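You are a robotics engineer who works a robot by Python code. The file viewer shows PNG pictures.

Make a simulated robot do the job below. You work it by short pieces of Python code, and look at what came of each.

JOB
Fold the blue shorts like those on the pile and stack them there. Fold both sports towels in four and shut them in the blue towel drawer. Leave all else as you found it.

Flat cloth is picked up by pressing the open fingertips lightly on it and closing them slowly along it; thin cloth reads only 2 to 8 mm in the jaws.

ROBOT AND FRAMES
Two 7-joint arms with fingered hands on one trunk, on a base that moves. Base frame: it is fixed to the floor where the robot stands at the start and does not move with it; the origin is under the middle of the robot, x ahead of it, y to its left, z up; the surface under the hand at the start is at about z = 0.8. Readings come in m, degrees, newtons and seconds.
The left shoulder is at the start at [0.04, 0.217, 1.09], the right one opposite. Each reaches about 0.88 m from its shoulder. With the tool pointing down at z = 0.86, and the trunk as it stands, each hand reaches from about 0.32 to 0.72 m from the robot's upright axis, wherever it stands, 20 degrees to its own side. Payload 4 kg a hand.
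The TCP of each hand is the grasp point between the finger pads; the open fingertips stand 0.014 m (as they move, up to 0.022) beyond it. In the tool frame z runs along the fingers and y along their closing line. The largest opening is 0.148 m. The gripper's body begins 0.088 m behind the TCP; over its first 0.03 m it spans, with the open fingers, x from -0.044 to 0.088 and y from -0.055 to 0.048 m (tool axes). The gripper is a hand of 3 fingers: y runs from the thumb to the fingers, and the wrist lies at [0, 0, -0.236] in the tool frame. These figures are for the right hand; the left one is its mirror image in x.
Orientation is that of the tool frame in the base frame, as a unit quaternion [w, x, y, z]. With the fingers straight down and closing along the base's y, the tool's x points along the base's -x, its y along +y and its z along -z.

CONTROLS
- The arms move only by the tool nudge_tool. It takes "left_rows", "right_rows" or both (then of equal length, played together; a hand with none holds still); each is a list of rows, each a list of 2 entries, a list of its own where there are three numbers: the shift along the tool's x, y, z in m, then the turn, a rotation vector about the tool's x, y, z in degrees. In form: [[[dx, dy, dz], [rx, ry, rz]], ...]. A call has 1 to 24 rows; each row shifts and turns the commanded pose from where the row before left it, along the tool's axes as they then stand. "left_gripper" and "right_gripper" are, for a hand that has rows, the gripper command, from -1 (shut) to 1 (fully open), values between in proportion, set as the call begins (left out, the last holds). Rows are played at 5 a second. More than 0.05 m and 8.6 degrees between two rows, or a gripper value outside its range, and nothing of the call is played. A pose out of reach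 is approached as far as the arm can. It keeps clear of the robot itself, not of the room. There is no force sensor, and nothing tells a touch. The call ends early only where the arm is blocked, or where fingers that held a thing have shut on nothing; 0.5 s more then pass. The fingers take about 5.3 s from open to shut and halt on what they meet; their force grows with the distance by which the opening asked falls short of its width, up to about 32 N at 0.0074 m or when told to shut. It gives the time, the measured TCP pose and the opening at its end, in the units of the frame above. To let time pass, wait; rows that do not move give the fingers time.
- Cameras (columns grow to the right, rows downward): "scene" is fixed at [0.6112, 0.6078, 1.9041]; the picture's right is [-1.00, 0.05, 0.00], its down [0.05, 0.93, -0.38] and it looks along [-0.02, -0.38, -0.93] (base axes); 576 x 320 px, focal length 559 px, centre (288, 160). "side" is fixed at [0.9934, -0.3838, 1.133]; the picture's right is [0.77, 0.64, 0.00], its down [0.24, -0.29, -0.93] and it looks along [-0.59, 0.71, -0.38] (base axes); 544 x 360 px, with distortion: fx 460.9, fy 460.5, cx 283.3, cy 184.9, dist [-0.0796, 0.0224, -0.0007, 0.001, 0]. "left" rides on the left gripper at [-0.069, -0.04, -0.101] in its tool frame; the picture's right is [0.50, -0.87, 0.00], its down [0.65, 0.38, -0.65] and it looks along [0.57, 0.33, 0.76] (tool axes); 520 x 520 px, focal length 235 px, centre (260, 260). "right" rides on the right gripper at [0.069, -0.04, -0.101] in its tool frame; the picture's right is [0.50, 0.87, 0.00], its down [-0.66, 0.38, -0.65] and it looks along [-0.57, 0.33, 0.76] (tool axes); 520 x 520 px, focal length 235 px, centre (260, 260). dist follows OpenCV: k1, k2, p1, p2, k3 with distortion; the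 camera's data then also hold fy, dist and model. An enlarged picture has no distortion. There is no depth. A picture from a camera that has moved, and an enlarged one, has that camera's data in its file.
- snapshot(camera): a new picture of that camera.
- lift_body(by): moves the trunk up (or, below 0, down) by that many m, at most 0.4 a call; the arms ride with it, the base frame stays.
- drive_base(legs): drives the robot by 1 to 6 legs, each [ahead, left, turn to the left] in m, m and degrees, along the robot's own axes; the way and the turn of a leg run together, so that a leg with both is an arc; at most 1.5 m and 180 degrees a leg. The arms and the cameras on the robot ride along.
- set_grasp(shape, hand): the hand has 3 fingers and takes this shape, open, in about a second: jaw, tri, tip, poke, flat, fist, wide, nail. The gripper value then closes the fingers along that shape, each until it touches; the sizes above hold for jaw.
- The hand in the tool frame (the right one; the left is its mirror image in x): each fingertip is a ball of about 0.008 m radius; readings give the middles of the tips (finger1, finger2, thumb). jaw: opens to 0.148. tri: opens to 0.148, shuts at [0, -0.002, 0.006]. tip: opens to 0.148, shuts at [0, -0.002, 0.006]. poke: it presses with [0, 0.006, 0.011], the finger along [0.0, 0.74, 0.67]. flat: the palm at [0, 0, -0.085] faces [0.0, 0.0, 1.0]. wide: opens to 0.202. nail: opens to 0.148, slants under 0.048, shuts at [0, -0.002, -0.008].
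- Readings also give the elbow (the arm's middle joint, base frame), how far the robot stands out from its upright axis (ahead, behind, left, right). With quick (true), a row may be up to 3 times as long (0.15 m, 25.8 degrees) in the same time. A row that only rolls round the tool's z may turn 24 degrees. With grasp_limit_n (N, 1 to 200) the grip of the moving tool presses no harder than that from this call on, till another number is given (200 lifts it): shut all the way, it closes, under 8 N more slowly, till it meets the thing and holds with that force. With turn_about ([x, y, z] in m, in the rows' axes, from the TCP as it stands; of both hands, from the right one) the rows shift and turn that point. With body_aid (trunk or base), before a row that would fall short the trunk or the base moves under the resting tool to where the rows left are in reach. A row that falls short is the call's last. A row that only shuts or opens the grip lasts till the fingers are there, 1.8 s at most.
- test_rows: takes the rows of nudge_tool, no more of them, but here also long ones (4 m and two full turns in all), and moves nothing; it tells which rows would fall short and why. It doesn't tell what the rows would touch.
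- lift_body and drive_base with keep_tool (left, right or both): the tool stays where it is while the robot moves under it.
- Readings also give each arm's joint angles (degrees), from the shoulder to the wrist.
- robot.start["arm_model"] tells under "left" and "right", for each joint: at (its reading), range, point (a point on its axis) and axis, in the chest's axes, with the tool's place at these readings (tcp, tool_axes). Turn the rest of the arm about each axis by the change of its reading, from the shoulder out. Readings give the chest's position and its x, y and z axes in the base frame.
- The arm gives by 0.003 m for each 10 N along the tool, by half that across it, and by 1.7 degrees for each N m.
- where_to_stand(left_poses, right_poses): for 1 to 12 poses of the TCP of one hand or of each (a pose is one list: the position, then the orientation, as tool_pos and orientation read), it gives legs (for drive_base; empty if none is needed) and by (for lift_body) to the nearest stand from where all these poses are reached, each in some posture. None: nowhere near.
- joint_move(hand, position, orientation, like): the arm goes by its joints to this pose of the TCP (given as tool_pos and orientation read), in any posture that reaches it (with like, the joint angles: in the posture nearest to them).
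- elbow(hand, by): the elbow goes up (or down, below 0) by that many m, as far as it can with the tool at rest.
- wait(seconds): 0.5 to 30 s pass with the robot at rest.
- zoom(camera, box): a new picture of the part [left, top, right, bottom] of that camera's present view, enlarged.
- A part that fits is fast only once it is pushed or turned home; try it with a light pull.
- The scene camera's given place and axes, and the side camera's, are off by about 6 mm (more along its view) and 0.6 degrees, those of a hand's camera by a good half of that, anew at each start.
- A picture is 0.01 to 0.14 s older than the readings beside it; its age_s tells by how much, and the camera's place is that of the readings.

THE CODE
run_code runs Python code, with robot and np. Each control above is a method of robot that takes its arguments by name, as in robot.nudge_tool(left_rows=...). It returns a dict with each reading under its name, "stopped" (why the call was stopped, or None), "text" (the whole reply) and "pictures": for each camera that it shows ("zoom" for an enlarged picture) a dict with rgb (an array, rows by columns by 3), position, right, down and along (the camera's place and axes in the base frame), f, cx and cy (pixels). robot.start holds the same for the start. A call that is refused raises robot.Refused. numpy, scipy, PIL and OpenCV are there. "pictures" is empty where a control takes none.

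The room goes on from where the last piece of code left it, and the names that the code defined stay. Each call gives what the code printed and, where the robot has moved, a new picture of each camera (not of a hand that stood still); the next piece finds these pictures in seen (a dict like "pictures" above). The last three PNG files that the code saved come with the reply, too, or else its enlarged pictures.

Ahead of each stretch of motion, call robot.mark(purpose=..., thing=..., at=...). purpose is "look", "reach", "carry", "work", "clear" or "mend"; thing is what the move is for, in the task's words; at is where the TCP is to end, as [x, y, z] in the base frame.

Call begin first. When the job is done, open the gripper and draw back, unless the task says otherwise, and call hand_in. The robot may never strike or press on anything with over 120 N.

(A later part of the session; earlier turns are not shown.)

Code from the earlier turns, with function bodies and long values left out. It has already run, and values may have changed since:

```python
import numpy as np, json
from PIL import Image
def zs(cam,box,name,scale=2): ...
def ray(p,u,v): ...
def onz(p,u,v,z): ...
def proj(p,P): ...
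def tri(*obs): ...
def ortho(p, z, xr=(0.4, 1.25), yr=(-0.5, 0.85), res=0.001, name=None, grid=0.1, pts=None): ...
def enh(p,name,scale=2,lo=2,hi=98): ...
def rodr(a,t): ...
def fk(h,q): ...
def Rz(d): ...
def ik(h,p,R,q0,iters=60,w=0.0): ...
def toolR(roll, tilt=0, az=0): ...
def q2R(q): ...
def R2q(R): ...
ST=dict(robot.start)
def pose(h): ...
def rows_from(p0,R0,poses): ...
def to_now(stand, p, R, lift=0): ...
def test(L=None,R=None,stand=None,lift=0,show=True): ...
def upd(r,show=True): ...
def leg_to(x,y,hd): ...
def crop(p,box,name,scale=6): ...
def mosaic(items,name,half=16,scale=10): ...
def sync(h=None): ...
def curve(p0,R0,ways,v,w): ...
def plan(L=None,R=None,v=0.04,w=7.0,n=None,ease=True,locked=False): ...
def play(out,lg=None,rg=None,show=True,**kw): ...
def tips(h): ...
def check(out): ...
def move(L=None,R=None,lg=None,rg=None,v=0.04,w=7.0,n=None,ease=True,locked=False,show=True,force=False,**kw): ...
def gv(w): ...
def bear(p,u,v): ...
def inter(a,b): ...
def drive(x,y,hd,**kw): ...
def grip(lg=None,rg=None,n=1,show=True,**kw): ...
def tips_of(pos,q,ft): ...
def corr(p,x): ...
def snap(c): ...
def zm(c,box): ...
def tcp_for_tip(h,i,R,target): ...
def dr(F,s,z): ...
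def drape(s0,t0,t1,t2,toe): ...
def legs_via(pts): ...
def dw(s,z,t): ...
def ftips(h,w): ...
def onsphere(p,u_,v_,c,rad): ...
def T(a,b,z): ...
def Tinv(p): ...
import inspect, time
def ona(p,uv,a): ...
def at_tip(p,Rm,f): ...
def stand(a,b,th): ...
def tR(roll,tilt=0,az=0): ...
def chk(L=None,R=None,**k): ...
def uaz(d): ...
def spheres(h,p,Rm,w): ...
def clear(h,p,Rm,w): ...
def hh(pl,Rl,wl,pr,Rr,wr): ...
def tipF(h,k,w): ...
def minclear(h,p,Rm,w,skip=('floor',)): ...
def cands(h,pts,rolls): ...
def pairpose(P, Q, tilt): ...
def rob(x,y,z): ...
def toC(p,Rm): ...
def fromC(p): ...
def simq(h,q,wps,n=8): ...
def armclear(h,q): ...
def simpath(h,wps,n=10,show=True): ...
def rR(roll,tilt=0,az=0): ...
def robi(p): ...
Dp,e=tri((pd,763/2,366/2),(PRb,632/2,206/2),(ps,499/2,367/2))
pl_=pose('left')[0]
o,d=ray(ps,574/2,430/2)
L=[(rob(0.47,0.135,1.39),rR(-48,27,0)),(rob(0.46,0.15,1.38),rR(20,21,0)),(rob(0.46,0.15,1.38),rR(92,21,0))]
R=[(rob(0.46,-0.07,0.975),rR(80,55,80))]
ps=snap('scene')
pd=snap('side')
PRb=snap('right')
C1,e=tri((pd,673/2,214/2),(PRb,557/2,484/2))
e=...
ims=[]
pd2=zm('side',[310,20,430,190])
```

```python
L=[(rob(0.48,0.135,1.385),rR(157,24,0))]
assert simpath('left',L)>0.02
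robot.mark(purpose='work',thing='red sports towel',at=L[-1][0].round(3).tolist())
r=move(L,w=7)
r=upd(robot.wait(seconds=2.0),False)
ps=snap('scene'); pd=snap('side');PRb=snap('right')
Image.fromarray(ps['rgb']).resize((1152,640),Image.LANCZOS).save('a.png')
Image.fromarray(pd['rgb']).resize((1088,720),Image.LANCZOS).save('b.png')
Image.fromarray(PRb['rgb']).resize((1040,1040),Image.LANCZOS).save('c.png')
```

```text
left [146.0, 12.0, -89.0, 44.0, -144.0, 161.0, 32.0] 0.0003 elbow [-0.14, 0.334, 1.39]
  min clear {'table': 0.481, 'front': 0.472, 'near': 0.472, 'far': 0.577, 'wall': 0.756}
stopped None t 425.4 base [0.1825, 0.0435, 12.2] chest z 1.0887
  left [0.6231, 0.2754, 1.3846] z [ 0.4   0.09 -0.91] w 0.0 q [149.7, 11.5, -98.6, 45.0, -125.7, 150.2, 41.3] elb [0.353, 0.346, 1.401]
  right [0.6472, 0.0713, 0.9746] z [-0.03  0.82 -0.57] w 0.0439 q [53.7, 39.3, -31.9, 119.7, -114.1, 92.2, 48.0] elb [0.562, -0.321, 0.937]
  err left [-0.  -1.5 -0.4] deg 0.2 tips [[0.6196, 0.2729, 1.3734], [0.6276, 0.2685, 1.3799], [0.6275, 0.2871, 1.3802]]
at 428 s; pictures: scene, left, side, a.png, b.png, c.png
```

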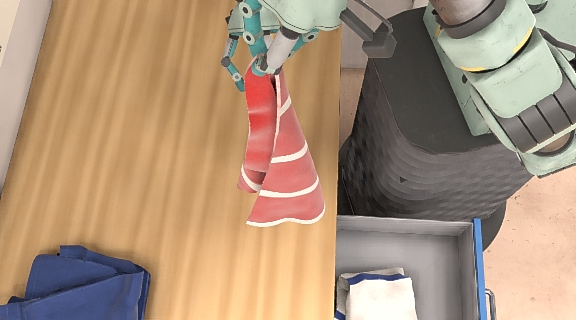

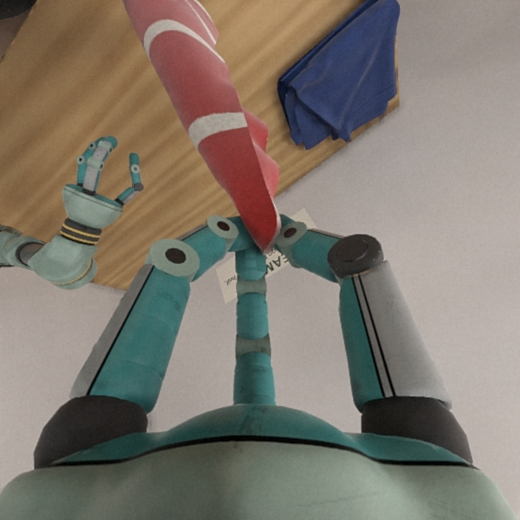

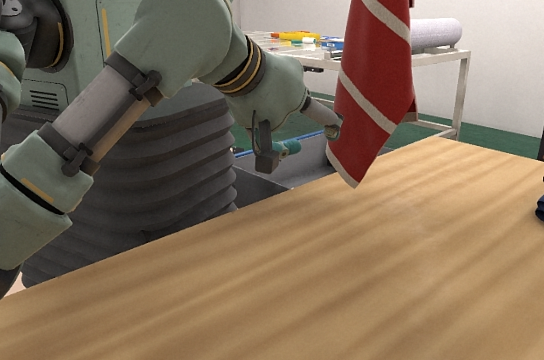

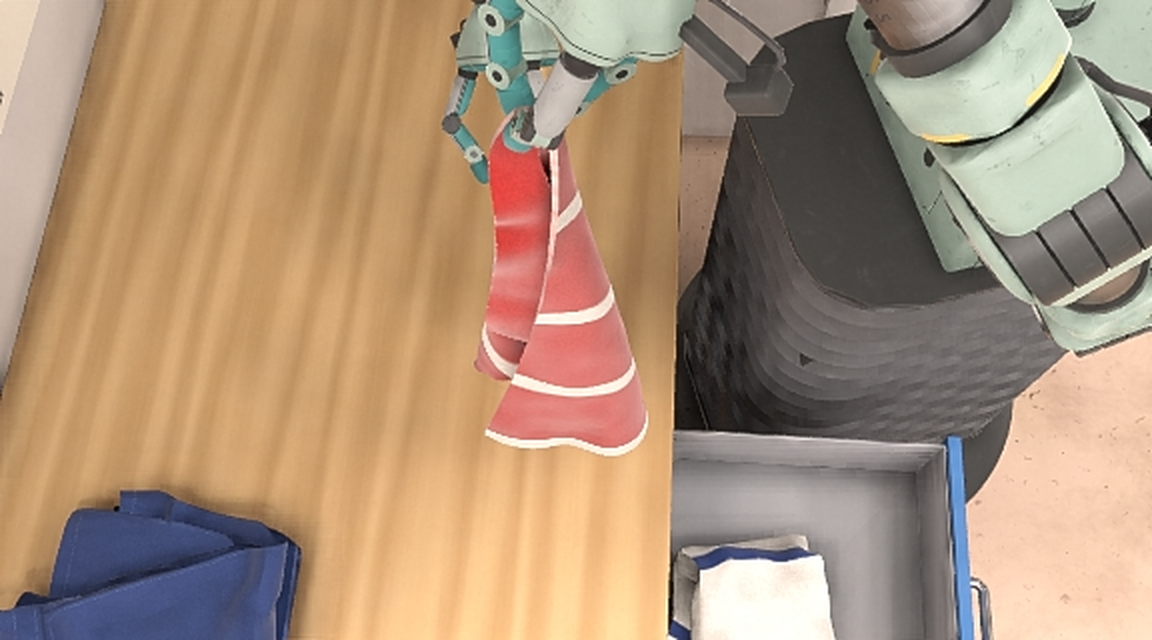

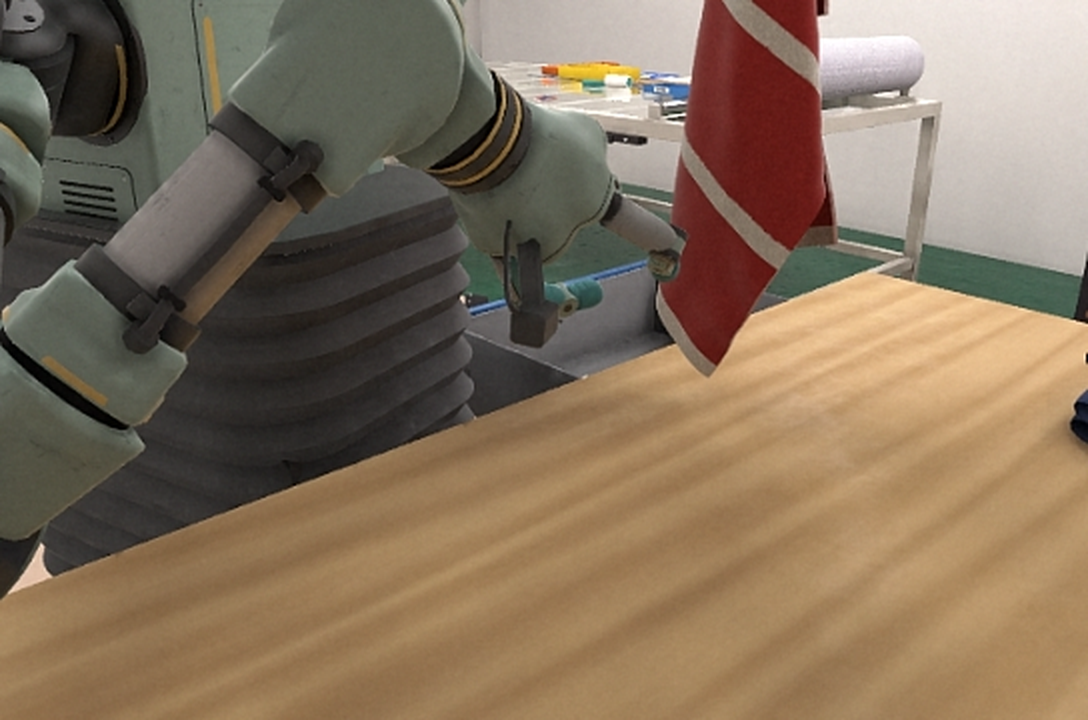

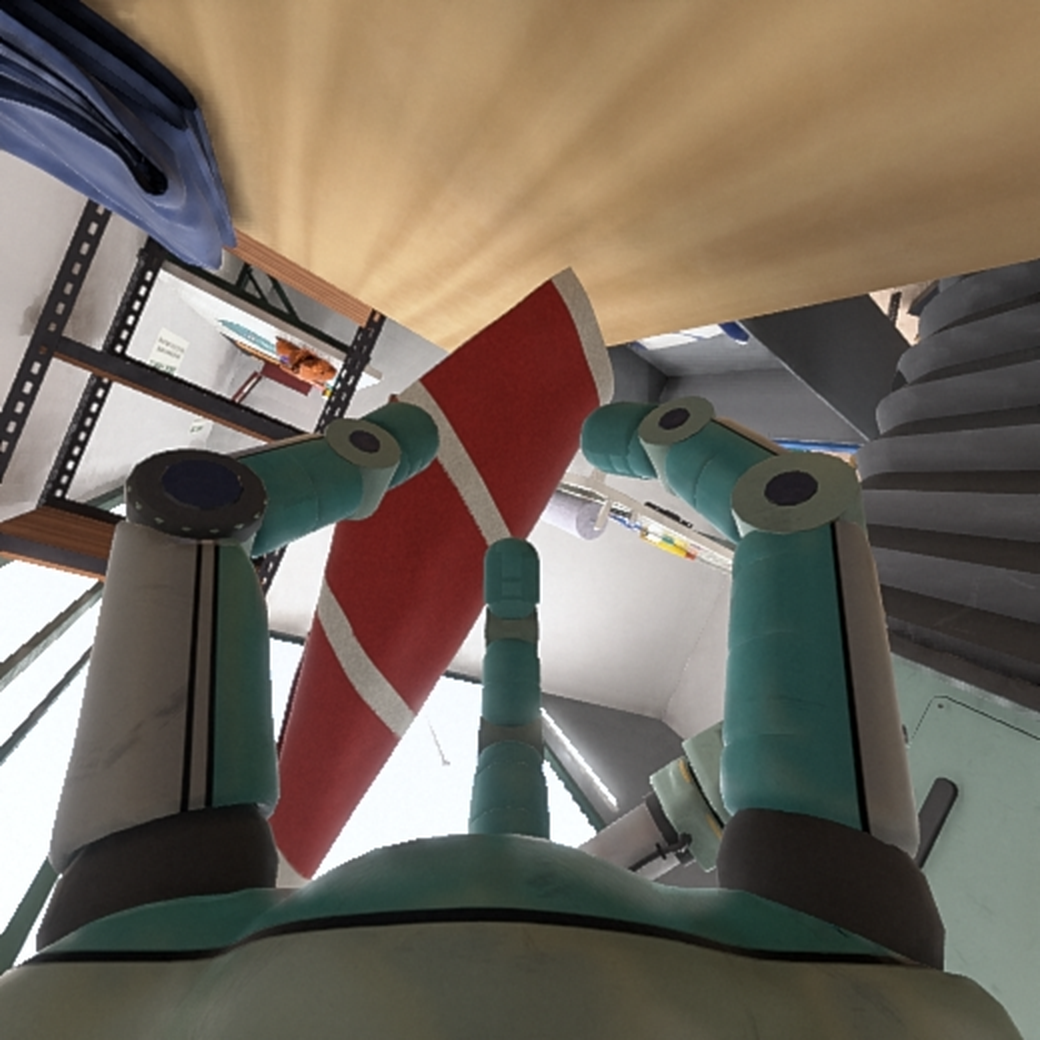

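```python
C1,e=tri((ps,486/2,433/2),(pd,835/2,243/2));print('C',robi(C1).round(3),np.round(e,4))
L=[(rob(0.45,0.14,1.40),rR(92,32,-68))]
assert simpath('left',L)>0.02
robot.mark(purpose='work',thing='red sports towel',at=L[-1][0].round(3).tolist())
r=move(L,w=6)
r=upd(robot.wait(seconds=2.0),False)
ps=snap('scene'); pd=snap('side');PRb=snap('right')
Image.fromarray(ps['rgb']).resize((1152,640),Image.LANCZOS).save('a.png')
Image.fromarray(pd['rgb']).resize((1088,720),Image.LANCZOS).save('b.png')
Image.fromarray(PRb['rgb']).resize((1040,1040),Image.LANCZOS).save('c.png')
```

```text
C [0.546 0.167 0.939] [0.0009 0.0009]
   left [145.0, 21.0, -90.0, 40.0, -106.0, 149.0, -15.0] 0.0002 elbow [-0.159, 0.391, 1.377]
  min clear {'table': 0.478, 'front': 0.461, 'near': 0.466, 'far': 0.549, 'wall': 0.768}
stopped None t 430.5 base [0.1825, 0.0435, 12.2] chest z 1.0886
  left [0.593, 0.2751, 1.3994] z [ 0.3  -0.44 -0.85] w 0.0 q [145.3, 21.4, -90.0, 41.1, -104.3, 147.6, -14.0] elb [0.352, 0.409, 1.378]
  right [0.6473, 0.0716, 0.9746] z [-0.03  0.82 -0.57] w 0.0439 q [53.7, 39.3, -31.9, 119.7, -114.1, 92.3, 48.0] elb [0.562, -0.321, 0.937]
  err left [ 0.2 -0.3 -0.6] deg 0.3 tips [[0.5902, 0.2751, 1.389], [0.5892, 0.2666, 1.3948], [0.6057, 0.2754, 1.3957]]
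at 433 s; pictures: scene, left, side, a.png, b.png, c.png
```

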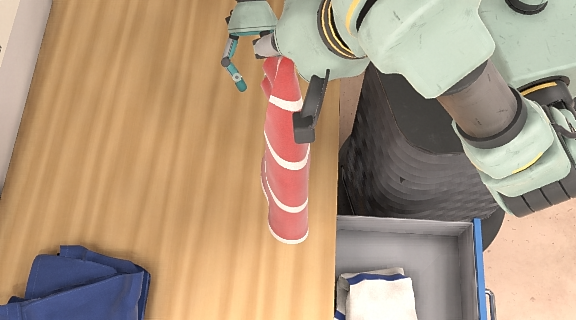

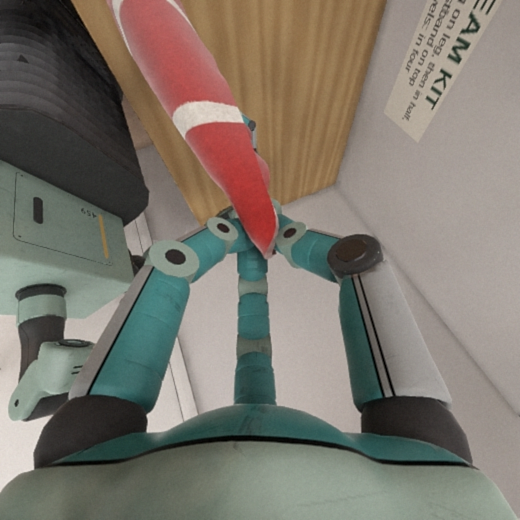

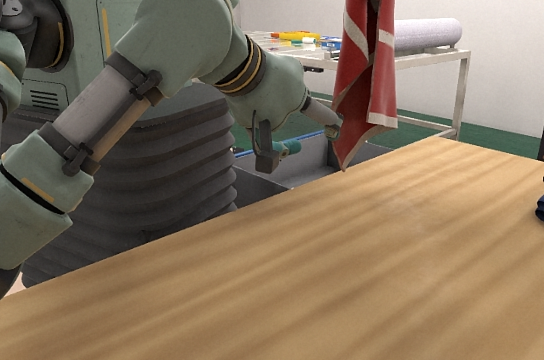

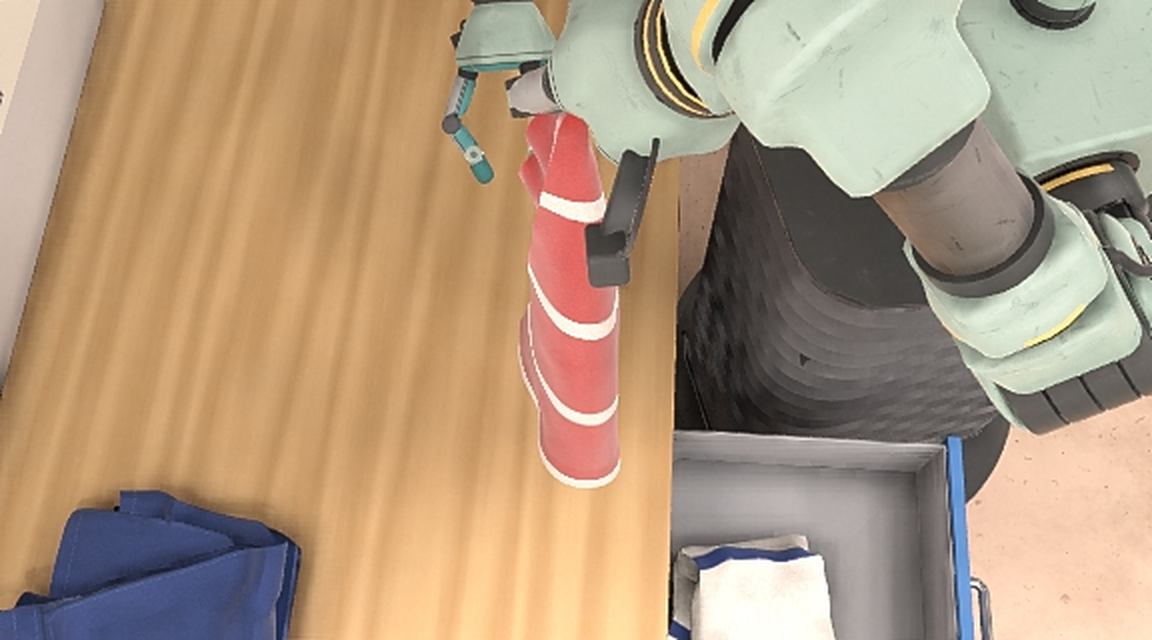

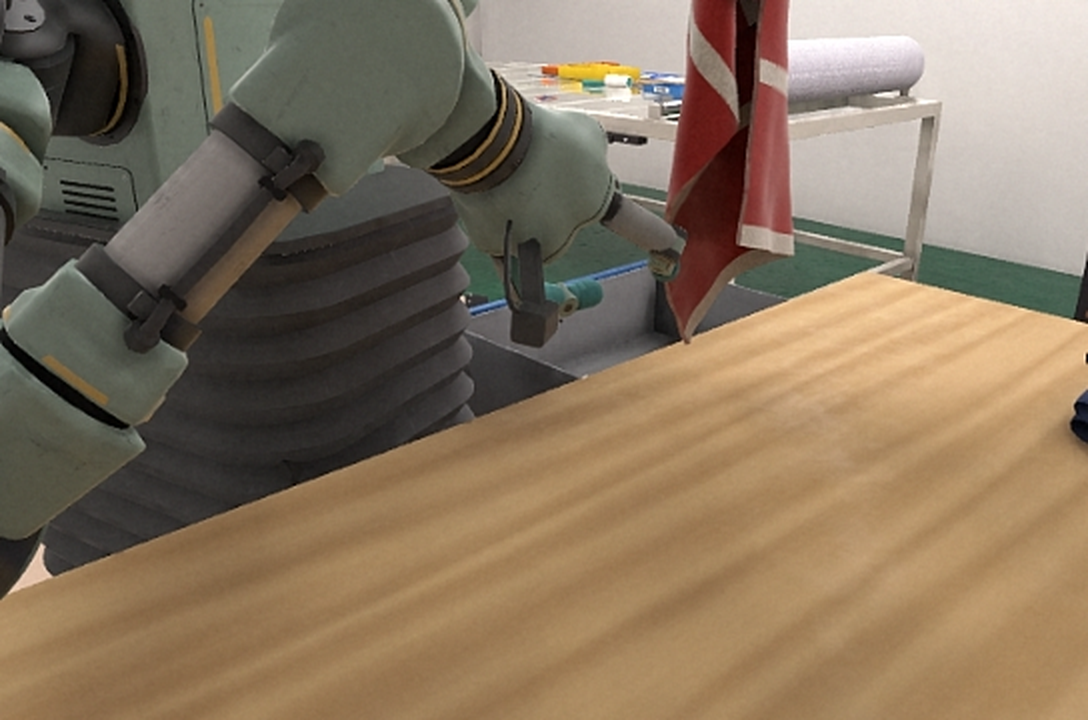

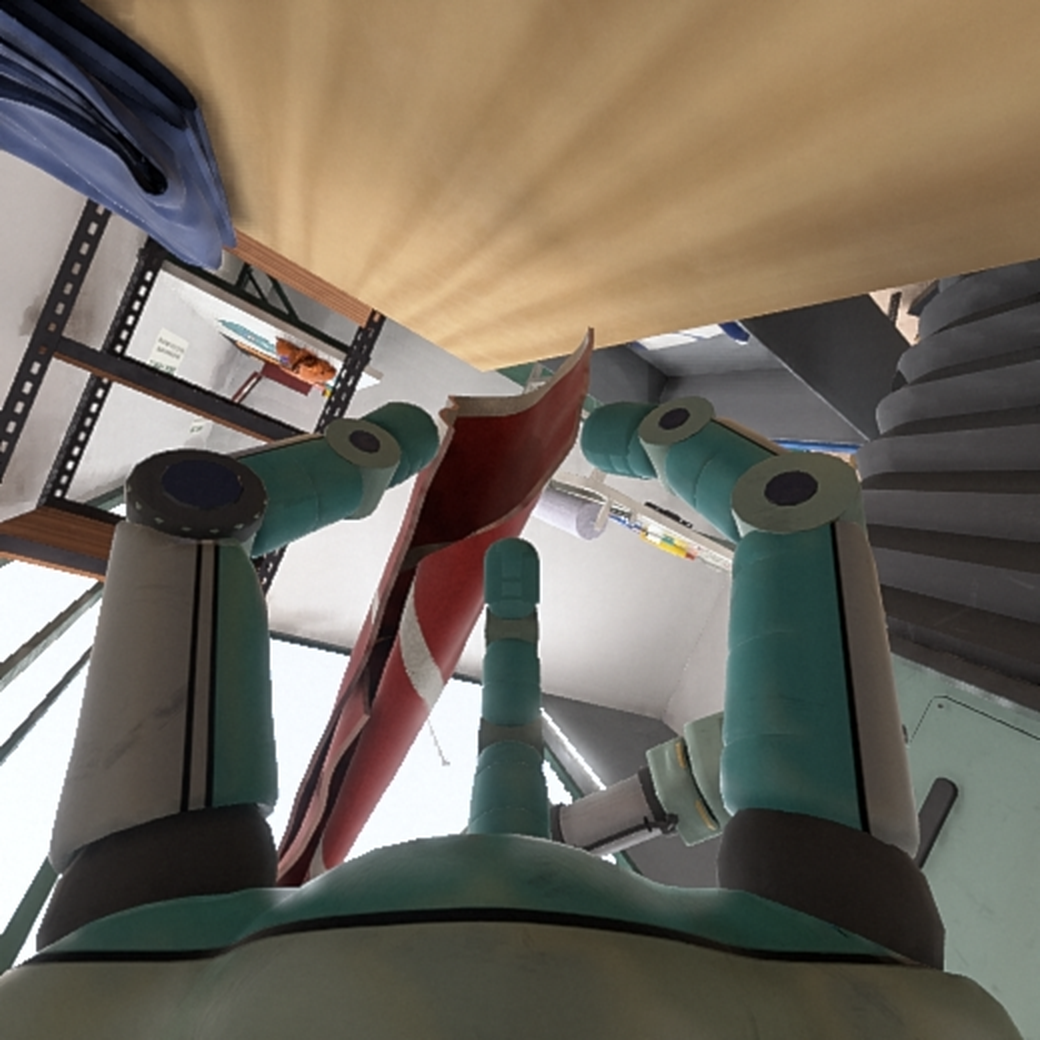

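```python
import inspect
def big(p,name,s=2):
    Image.fromarray(p['rgb']).resize((p['rgb'].shape[1]*s,p['rgb'].shape[0]*s),Image.LANCZOS).save(name)
ps=snap('scene');pd=snap('side');PRb=snap('right')
big(ps,'a.png');big(pd,'b.png');big(PRb,'c.png')
print({k:ST[k] for k in ST if 'joint' in k or 'open' in k or 'elbow' in k})
print(robi(pose('left')[0]),robi(pose('right')[0]))
print(ST.keys())
```

```text
{'left_joint angles': [145.4, 21.3, -90.1, 40.9, -104.3, 147.7, -14.0], 'left_elbow': [0.352, 0.408, 1.378], 'right_joint angles': [53.7, 39.3, -31.9, 119.7, -114.1, 92.3, 48.0], 'right_elbow': [0.562, -0.321, 0.937], "left joints allow a turn about the tool's z of": [150.0, -190.0], "right joints allow a turn about the tool's z of": [160.0, -220.0]}
[0.45022752 0.13940408 1.3997    ] [ 0.46026227 -0.07066064  0.9746    ]
dict_keys(['stopped', 'text', 't', 'left_tool_pos', 'left_orientation', 'left_width', 'left_shape', 'left_fingertips', 'left_joint angles', 'left_elbow', 'right_tool_pos', 'right_orientation', 'right_width', 'right_shape', 'right_fingertips', 'right_joint angles', 'right_elbow', 'trunk travel left (down, up)', 'robot x, y, heading', 'stands out', 'chest position', 'chest axes', 'pictures', 'arm_model', "left joints allow a turn about the tool's z of", "right joints allow a turn about the tool's z of", 'stopped in row 1 (left hand)', 'stopped in row 5 (left hand)', 'stopped in row 19 (right hand)', 'right hand out of reach, approached as far as the arm can'])
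at 435 s; pictures: a.png, b.png, c.png
```

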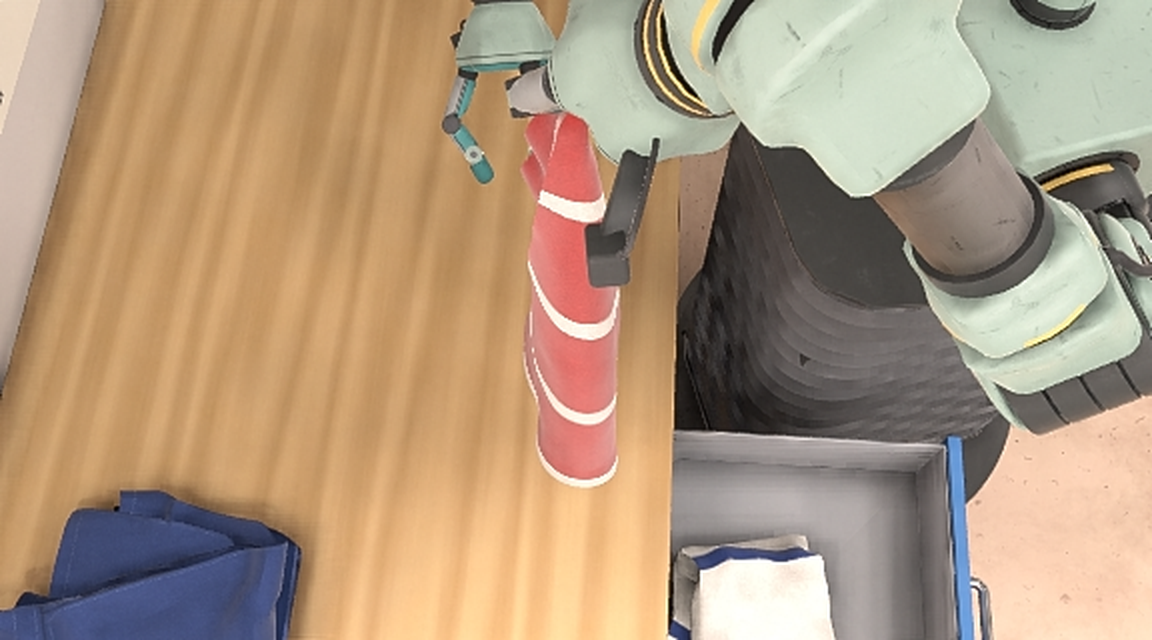

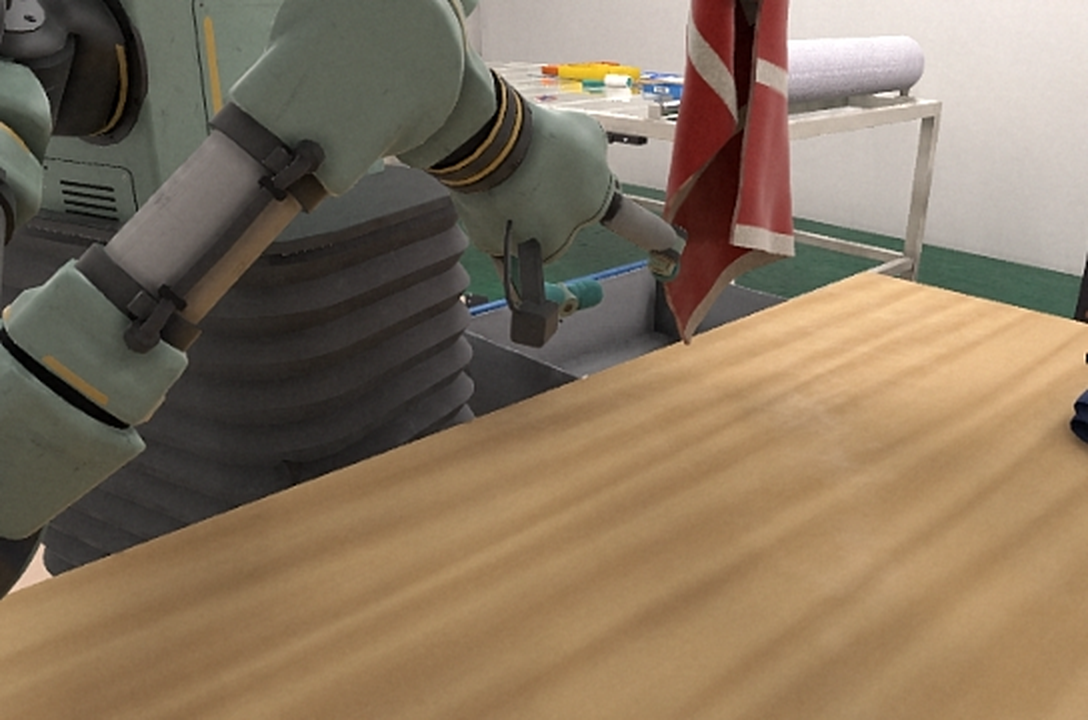

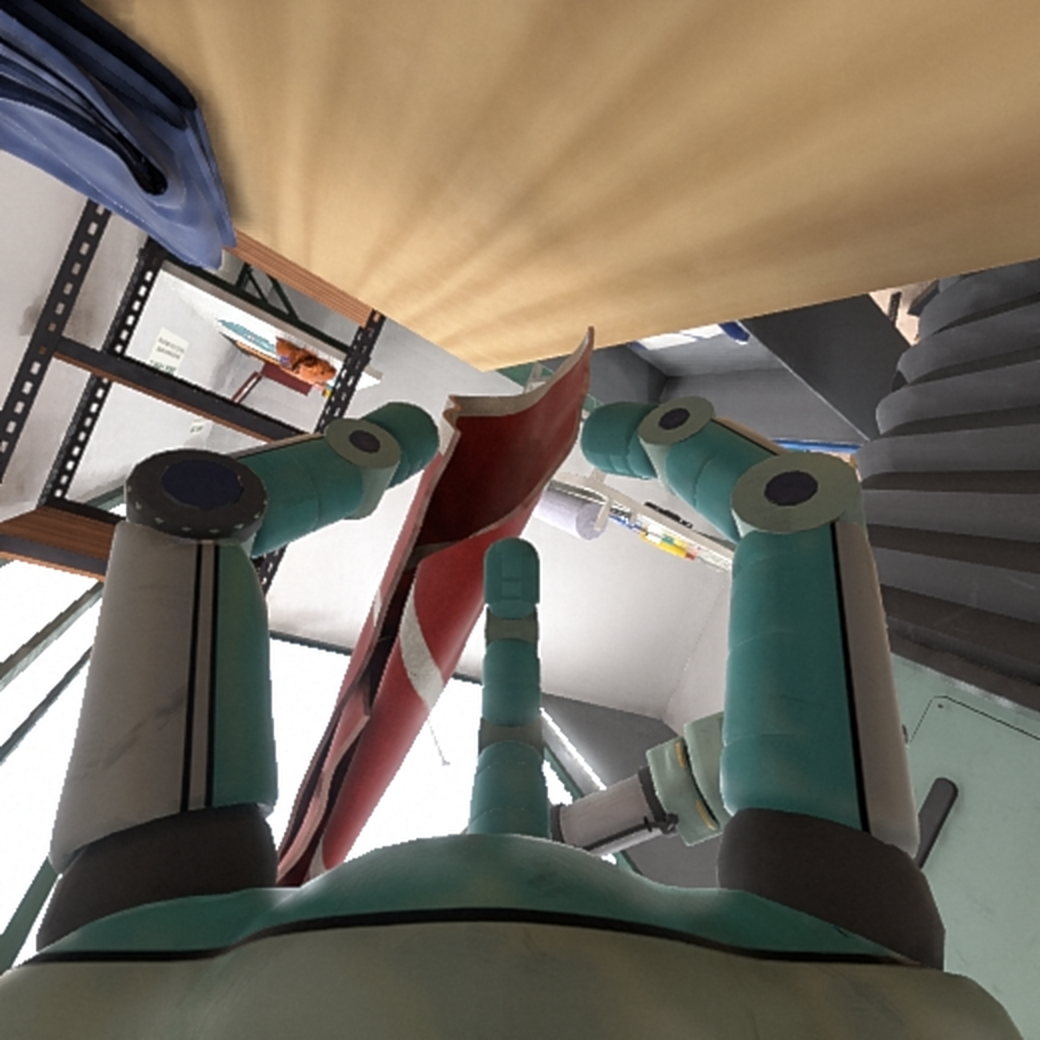

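```python
zr=zm('right',[180,140,320,320]); zd=zm('side',[300,0,440,180])
big(zr,'a.png',2);big(zd,'b.png',2)
print(zr['rgb'].shape,zd['rgb'].shape)
zsn=zm('scene',[220,30,360,260]);big(zsn,'c.png',2);print(zsn['rgb'].shape)
```

```text
(520, 520, 3) (358, 544, 3)
(320, 576, 3)
at 435 s; pictures: a.png, b.png, c.png
```

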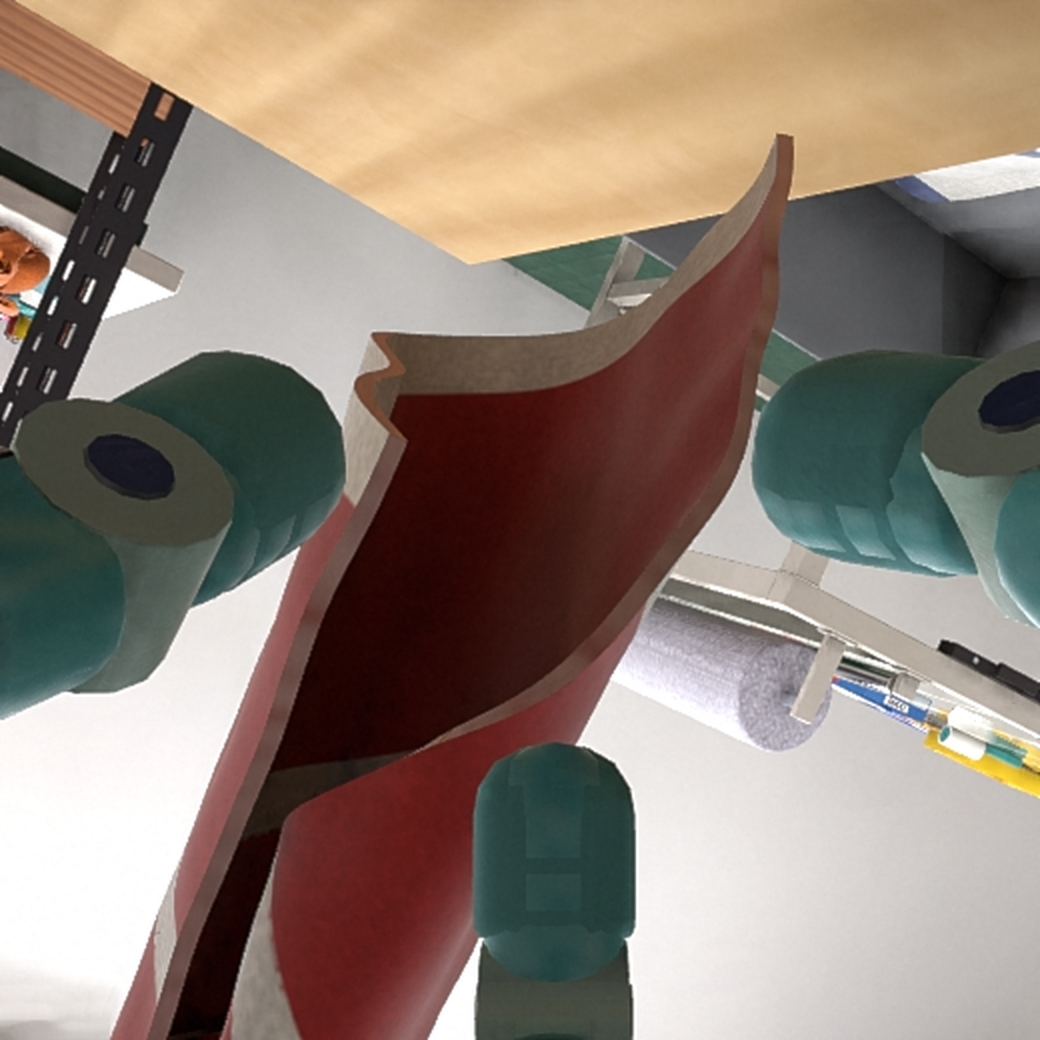

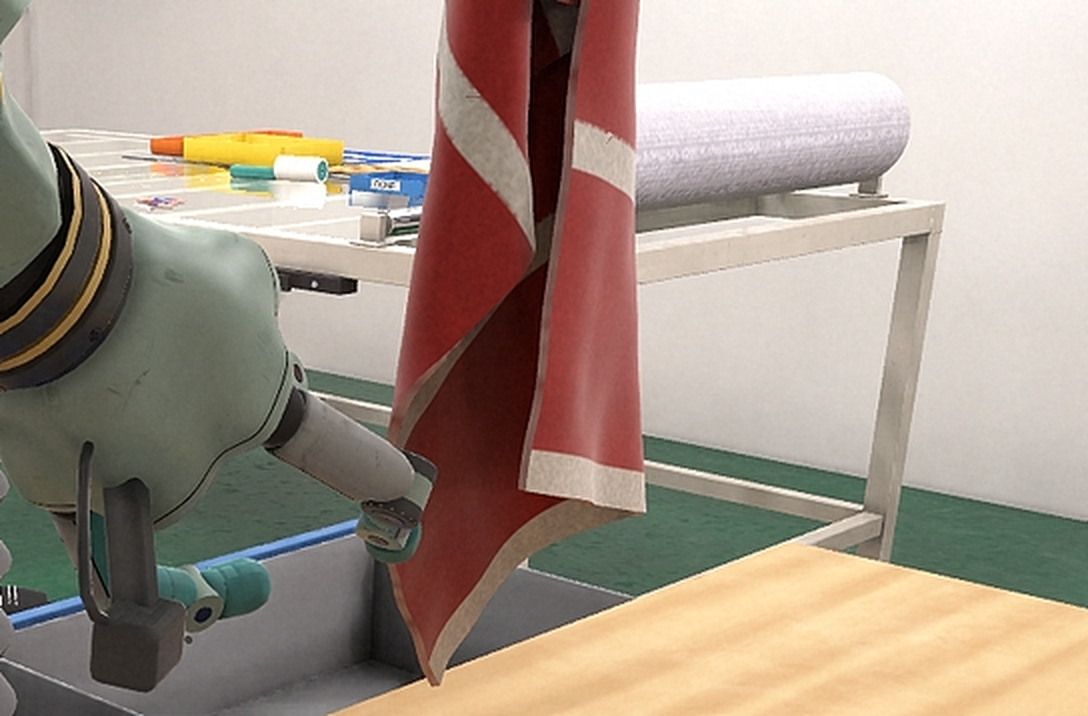

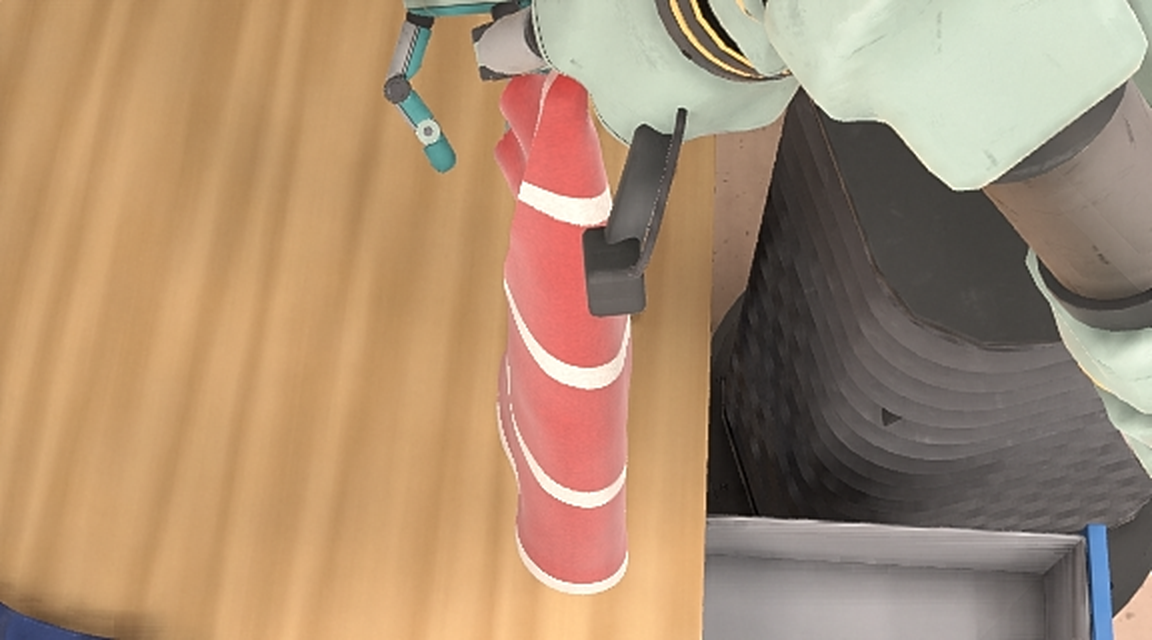

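```python
for nme,a,b in [('C',(522,490),(403,439)),('C stripe top',(529,450),(360,508)),('D',(436,685),(785,135)),('fold',(644,512),(378,336)),('stripe2 low',(571,168),(182,900)),('stripe2 hi',(574,121),(160,985))]:
    X,r_=tri((zd,a[0]/2,a[1]/2),(zr,b[0]/2,b[1]/2));print(nme,robi(X).round(4),np.round(r_,4))
    if nme=='C': Cc=X
p,Rm=pose('right');print('tips',[robi(t).round(3) for t in tips('right')]);print(ST['right_width'],ST['right_fingertips'])
print('axes rob',(Rz(-ST['robot x, y, heading'][2])@Rm).round(2))
print('cam',robi(zr['position']).round(3),robi(zd['position']).round(3))
```

```text
C [0.4873 0.0711 0.9529] [0.0003 0.0003]
C stripe top [0.4893 0.0702 0.9688] [0. 0.]
D [0.4357 0.1291 0.8434] [0.0005 0.0005]
fold [0.508  0.182  0.9206] [0.0006 0.0006]
stripe2 low [0.4887 0.1086 1.0666] [0.0043 0.0043]
stripe2 hi [0.4869 0.109  1.0849] [0.0024 0.0024]
tips [array([ 0.444, -0.078,  0.95 ]), array([ 0.449, -0.049,  0.992]), array([ 0.491, -0.071,  0.971])]
0.0439 [[0.0256, 0.0152, 0.0058], [-0.0258, 0.0151, 0.0061], [0.0003, -0.0299, 0.0059]]
axes rob [[-0.1  -0.99  0.14]
 [-0.56  0.17  0.81]
 [-0.82  0.   -0.57]]
cam [ 0.479 -0.197  0.976] [ 0.698 -0.589  1.13 ]
at 435 s; pictures: none, as the robot has not moved
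```

```python
def curve3(pa,A,pb,B,n=12):
    A=np.array(A,float)/2;B=np.array(B,float)/2
    def dens(P,m=300):
        d=np.r_[0,np.cumsum(np.linalg.norm(np.diff(P,axis=0),axis=1))];s=np.linspace(0,d[-1],m)
        return np.c_[np.interp(s,d,P[:,0]),np.interp(s,d,P[:,1])]
    Bd=dens(B)
    for a in dens(A,n):
        best=min(((tri((pa,*a),(pb,*b))) for b in Bd),key=lambda t:t[1][0])
        print(robi(best[0]).round(3),round(best[1][0],4))
print('other edge')
curve3(zd,[(436,685),(402,610),(388,520),(396,440),(440,375),(490,315),(533,255),(530,215)],zr,[(785,135),(770,300),(740,470),(650,600),(540,690),(415,752),(300,810),(280,850),(265,920),(235,1030)])
print('long edge')
curve3(zd,[(522,490),(529,450),(541,380),(547,270),(570,168),(574,100),(580,10)],zr,[(403,439),(360,520),(318,610),(285,720),(235,830),(190,920),(160,1030)],8)
h=ST['robot x, y, heading'][2]
for tl in (60,70,78):
    Rg=rR(80,tl,80);G=rob(0.486,0.099,0.968)
    print(tl);simpath('right',[(G-0.06*Rg[:,2],Rg),(G,Rg)])
print([ (j['range']) for j in robot.start['arm_model']['right']['joints']] if 'joints' in robot.start['arm_model']['right'] else robot.start['arm_model']['right'])
```

```text
other edge
[0.436 0.129 0.843] 0.0005
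[0.432 0.112 0.868] 0.0
[0.427 0.103 0.89 ] 0.0002
[0.42  0.107 0.909] 0.0001
[0.418 0.108 0.93 ] 0.0001
[0.424 0.094 0.954] 0.0
[0.431 0.098 0.972] 0.0
[0.435 0.116 0.985] 0.0
[0.447 0.116 1.001] 0.0
[0.473 0.074 1.024] 0.0
[0.476 0.093 1.036] 0.0001
[0.474 0.097 1.053] 0.0001
long edge
[0.487 0.071 0.953] 0.0003
[0.489 0.075 0.979] 0.0001
[0.488 0.083 1.004] 0.0001
[0.487 0.084 1.029] 0.0001
[0.487 0.092 1.053] 0.0
[0.486 0.103 1.077] 0.0001
[0.483 0.121 1.099] 0.0027
[0.478 0.157 1.118] 0.0104
60
   right [59.0, 23.0, -39.0, 115.0, -126.0, 88.0, 58.0] 0.0003 elbow [0.144, -0.202, 0.93]
   right [57.0, 16.0, -44.0, 110.0, -131.0, 84.0, 59.0] 0.0001 elbow [0.136, -0.162, 0.914]
  min clear {'table': 0.046, 'front': 0.527, 'near': 0.339, 'far': 0.619, 'wall': 0.189}
70
   right [49.0, 23.0, -33.0, 116.0, -122.0, 80.0, 54.0] 0.0003 elbow [0.115, -0.215, 0.882]
   right [49.0, 16.0, -38.0, 111.0, -128.0, 77.0, 55.0] 0.0001 elbow [0.109, -0.169, 0.872]
  min clear {'table': 0.004, 'front': 0.513, 'near': 0.321, 'far': 0.618, 'wall': 0.187}
78
   right [41.0, 21.0, -29.0, 116.0, -118.0, 73.0, 48.0] 0.0 elbow [0.086, -0.218, 0.846]
   right [42.0, 14.0, -34.0, 111.0, -124.0, 70.0, 50.0] 0.0001 elbow [0.085, -0.17, 0.842]
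  min clear {'table': -0.026, 'front': 0.5, 'near': 0.305, 'far': 0.614, 'wall': 0.186}
{'at': [112.0, 19.59, -99.67, 102.54, -101.52, 100.74, 138.92], 'range': [[-66.0, 170.0], [-23.0, 147.0], [-147.0, 147.0], [2.0, 144.0], [-164.0, 164.0], [-164.0, 164.0], [-172.0, 172.0]], 'point': [[0.0354, -0.148, 0.0008], [0.0354, -0.2181, 0.0007], [0.131, -0.2549, 0.0397], [0.365, -0.3128, 0.1298], [0.4083, -0.2296, 0.1307], [0.4406, -0.0445, 0.1108], [0.4411, -0.0443, 0.0558]], 'axis': [[0.0, -1.0, -0.0014], [0.3785, 0.0013, -0.9256], [0.872, -0.3358, 0.3561], [-0.321, 0.1569, 0.934], [0.1714, 0.9795, -0.1056], [-0.6491, 0.5698, -0.5039], [0.0086, 0.0033, -1.0]], 'slides': [False, False, False, False, False, False, False], 'tcp': [0.4427, -0.0437, -0.1249], 'tool_axes': [[-1.0, -0.0013, -0.0086], [-0.0013, 1.0, 0.0033], [0.0086, 0.0033, -1.0]]}
at 435 s; pictures: none, as the robot has not moved
```

```python
Rg=rR(80,58,80);G=rob(0.4865,0.098,0.967)
dapp=rob(0.15,0.92,0)-rob(0,0,0)+np.array([0,0,-0.33]);dapp/=np.linalg.norm(dapp)
pre=G-0.055*dapp
print(robi(pre));print(simpath('right',[(pre,Rg),(G,Rg)]))
robot.mark(purpose='reach',thing='red sports towel, second corner',at=G.tolist())
move(R=[(pre,Rg)],v=0.03)
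PR=snap('right');pd=snap('side')
zr=zm('right',[170,140,350,320]); zd=zm('side',[300,100,440,280])
big(zr,'a.png',2);big(zd,'b.png',2)
print(ST['right_elbow'])
```

```text
[0.47815687 0.04682881 0.98535488]
   right [59.0, 23.0, -40.0, 114.0, -126.0, 89.0, 57.0] 0.0003 elbow [0.144, -0.203, 0.93]
   right [59.0, 16.0, -45.0, 110.0, -132.0, 86.0, 59.0] 0.0001 elbow [0.14, -0.161, 0.922]
  min clear {'table': 0.054, 'front': 0.529, 'near': 0.342, 'far': 0.619, 'wall': 0.189}
0.054
stopped None t 437.2 base [0.1825, 0.0435, 12.2] chest z 1.0887
  left [0.5929, 0.2758, 1.3996] z [ 0.3  -0.44 -0.85] w 0.0 q [145.4, 21.3, -90.0, 41.0, -104.3, 147.7, -14.0] elb [0.351, 0.408, 1.379]
  right [0.6396, 0.1903, 0.9845] z [-0.04  0.85 -0.53] w 0.0439 q [59.2, 23.4, -40.7, 115.1, -125.7, 88.5, 58.1] elb [0.597, -0.219, 0.933]
  err right [-0.4 -0.  -0.9] deg 0.3 tips [[0.6248, 0.1809, 0.9598], [0.6237, 0.2086, 1.0031], [0.6693, 0.1964, 0.9811]]
[0.597, -0.219, 0.933]
at 437 s; pictures: scene, right, side, a.png, b.png
```

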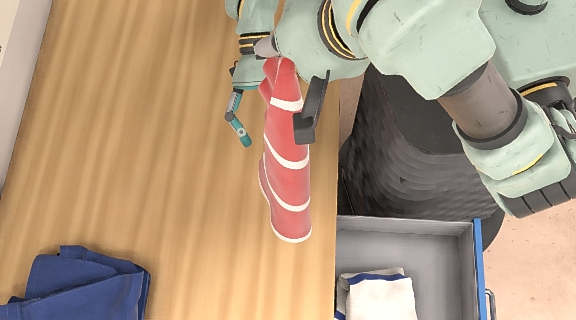

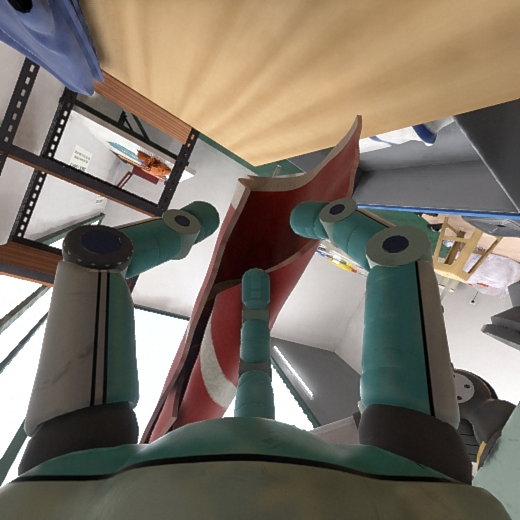

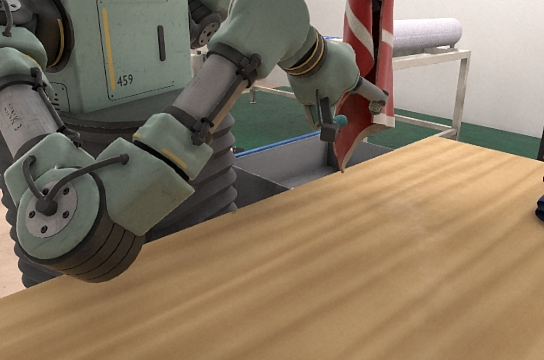

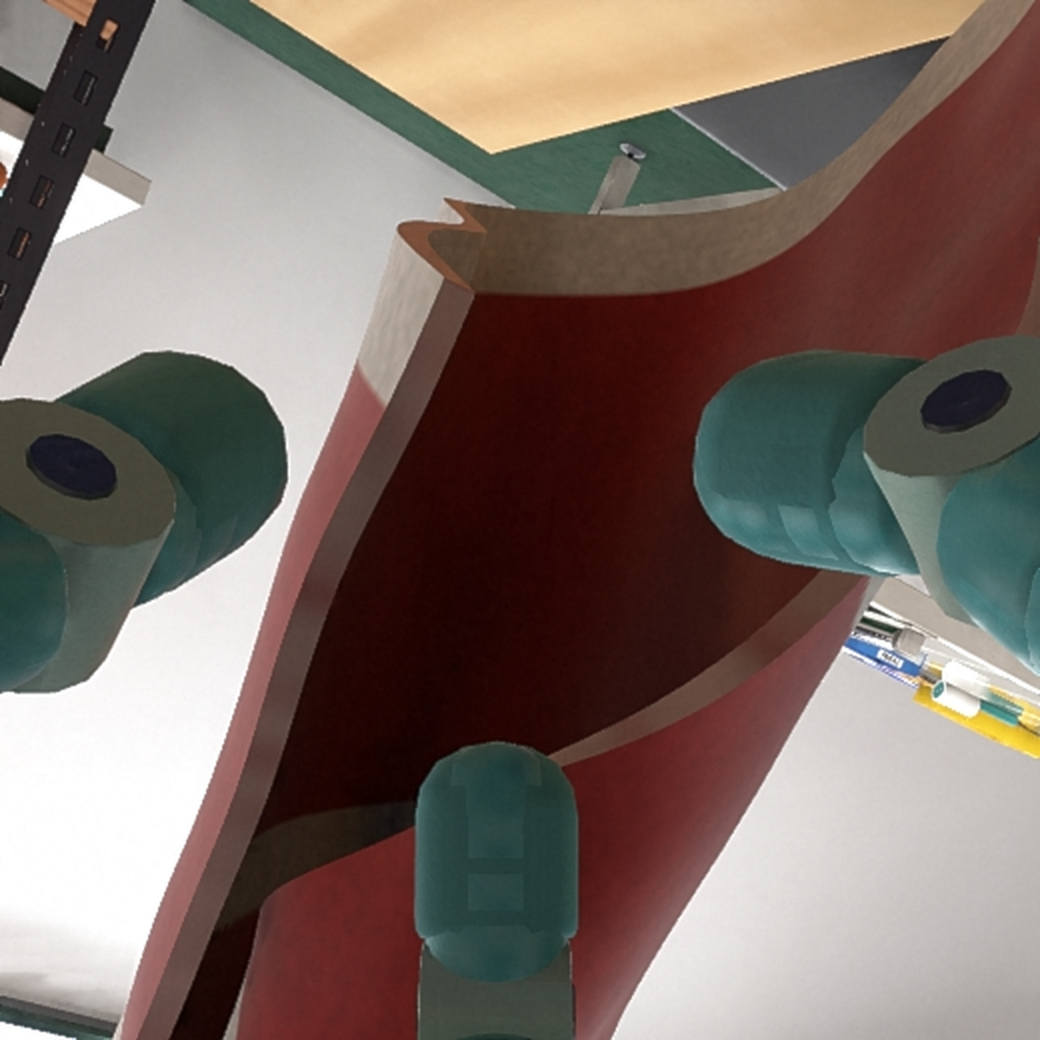

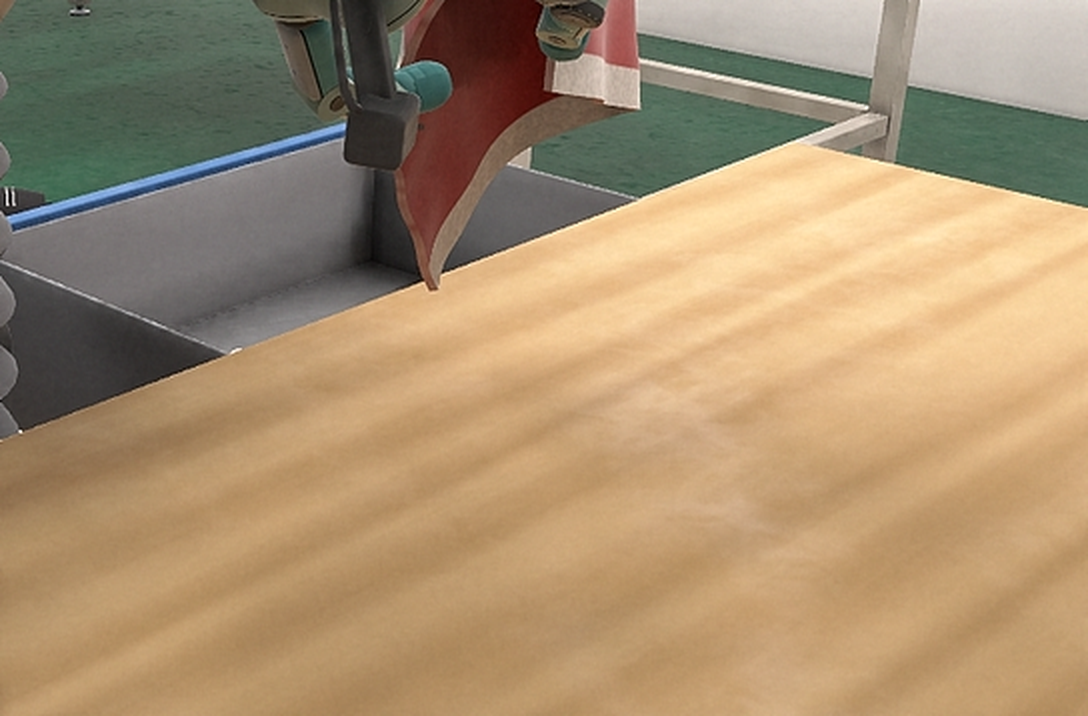

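```python
for nme,a,b in [('C',(548,92),(460,287)),('wave',(605,100),(405,228)),('D2',(640,109),(449,201))]:
    X,r_=tri((zd,a[0]/2,a[1]/2),(zr,b[0]/2,b[1]/2));print(nme,robi(X).round(4),np.round(r_,4))
    print('   in tool at G',(Rg.T@(X-G)).round(4))
```

```text
C [0.4967 0.0707 0.9538] [0.0008 0.0008]
   in tool at G [ 0.0245 -0.0148 -0.0142]
wave [0.5069 0.1155 0.9419] [0.0012 0.0012]
   in tool at G [ 0.0103 -0.0171  0.0309]
D2 [0.5049 0.182  0.9216] [0.0008 0.0008]
   in tool at G [-0.007  -0.0035  0.0969]
at 437 s; pictures: none, as the robot has not moved
```

```python
G=rob(0.4935,0.098,0.967)
mid=G-0.032*dapp
move(R=[(mid,Rg),(G,Rg)],v=0.015)
zr=zm('right',[170,140,350,320]);big(zr,'a.png',1)
```

```text
stopped None t 439.3 base [0.1825, 0.0435, 12.2] chest z 1.0886
  left [0.5928, 0.2761, 1.3996] z [ 0.3  -0.44 -0.85] w 0.0 q [145.4, 21.3, -90.0, 41.0, -104.3, 147.7, -13.9] elb [0.351, 0.408, 1.379]
  right [0.6438, 0.2432, 0.9663] z [-0.04  0.85 -0.53] w 0.0439 q [59.5, 16.8, -45.1, 109.0, -130.1, 85.4, 58.5] elb [0.599, -0.176, 0.927]
  err right [-0.3 -0.4 -0.7] deg 0.4 tips [[0.629, 0.2338, 0.9416], [0.6279, 0.2614, 0.9849], [0.6734, 0.2494, 0.9629]]
at 439 s; pictures: scene, right, side, a.png
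```

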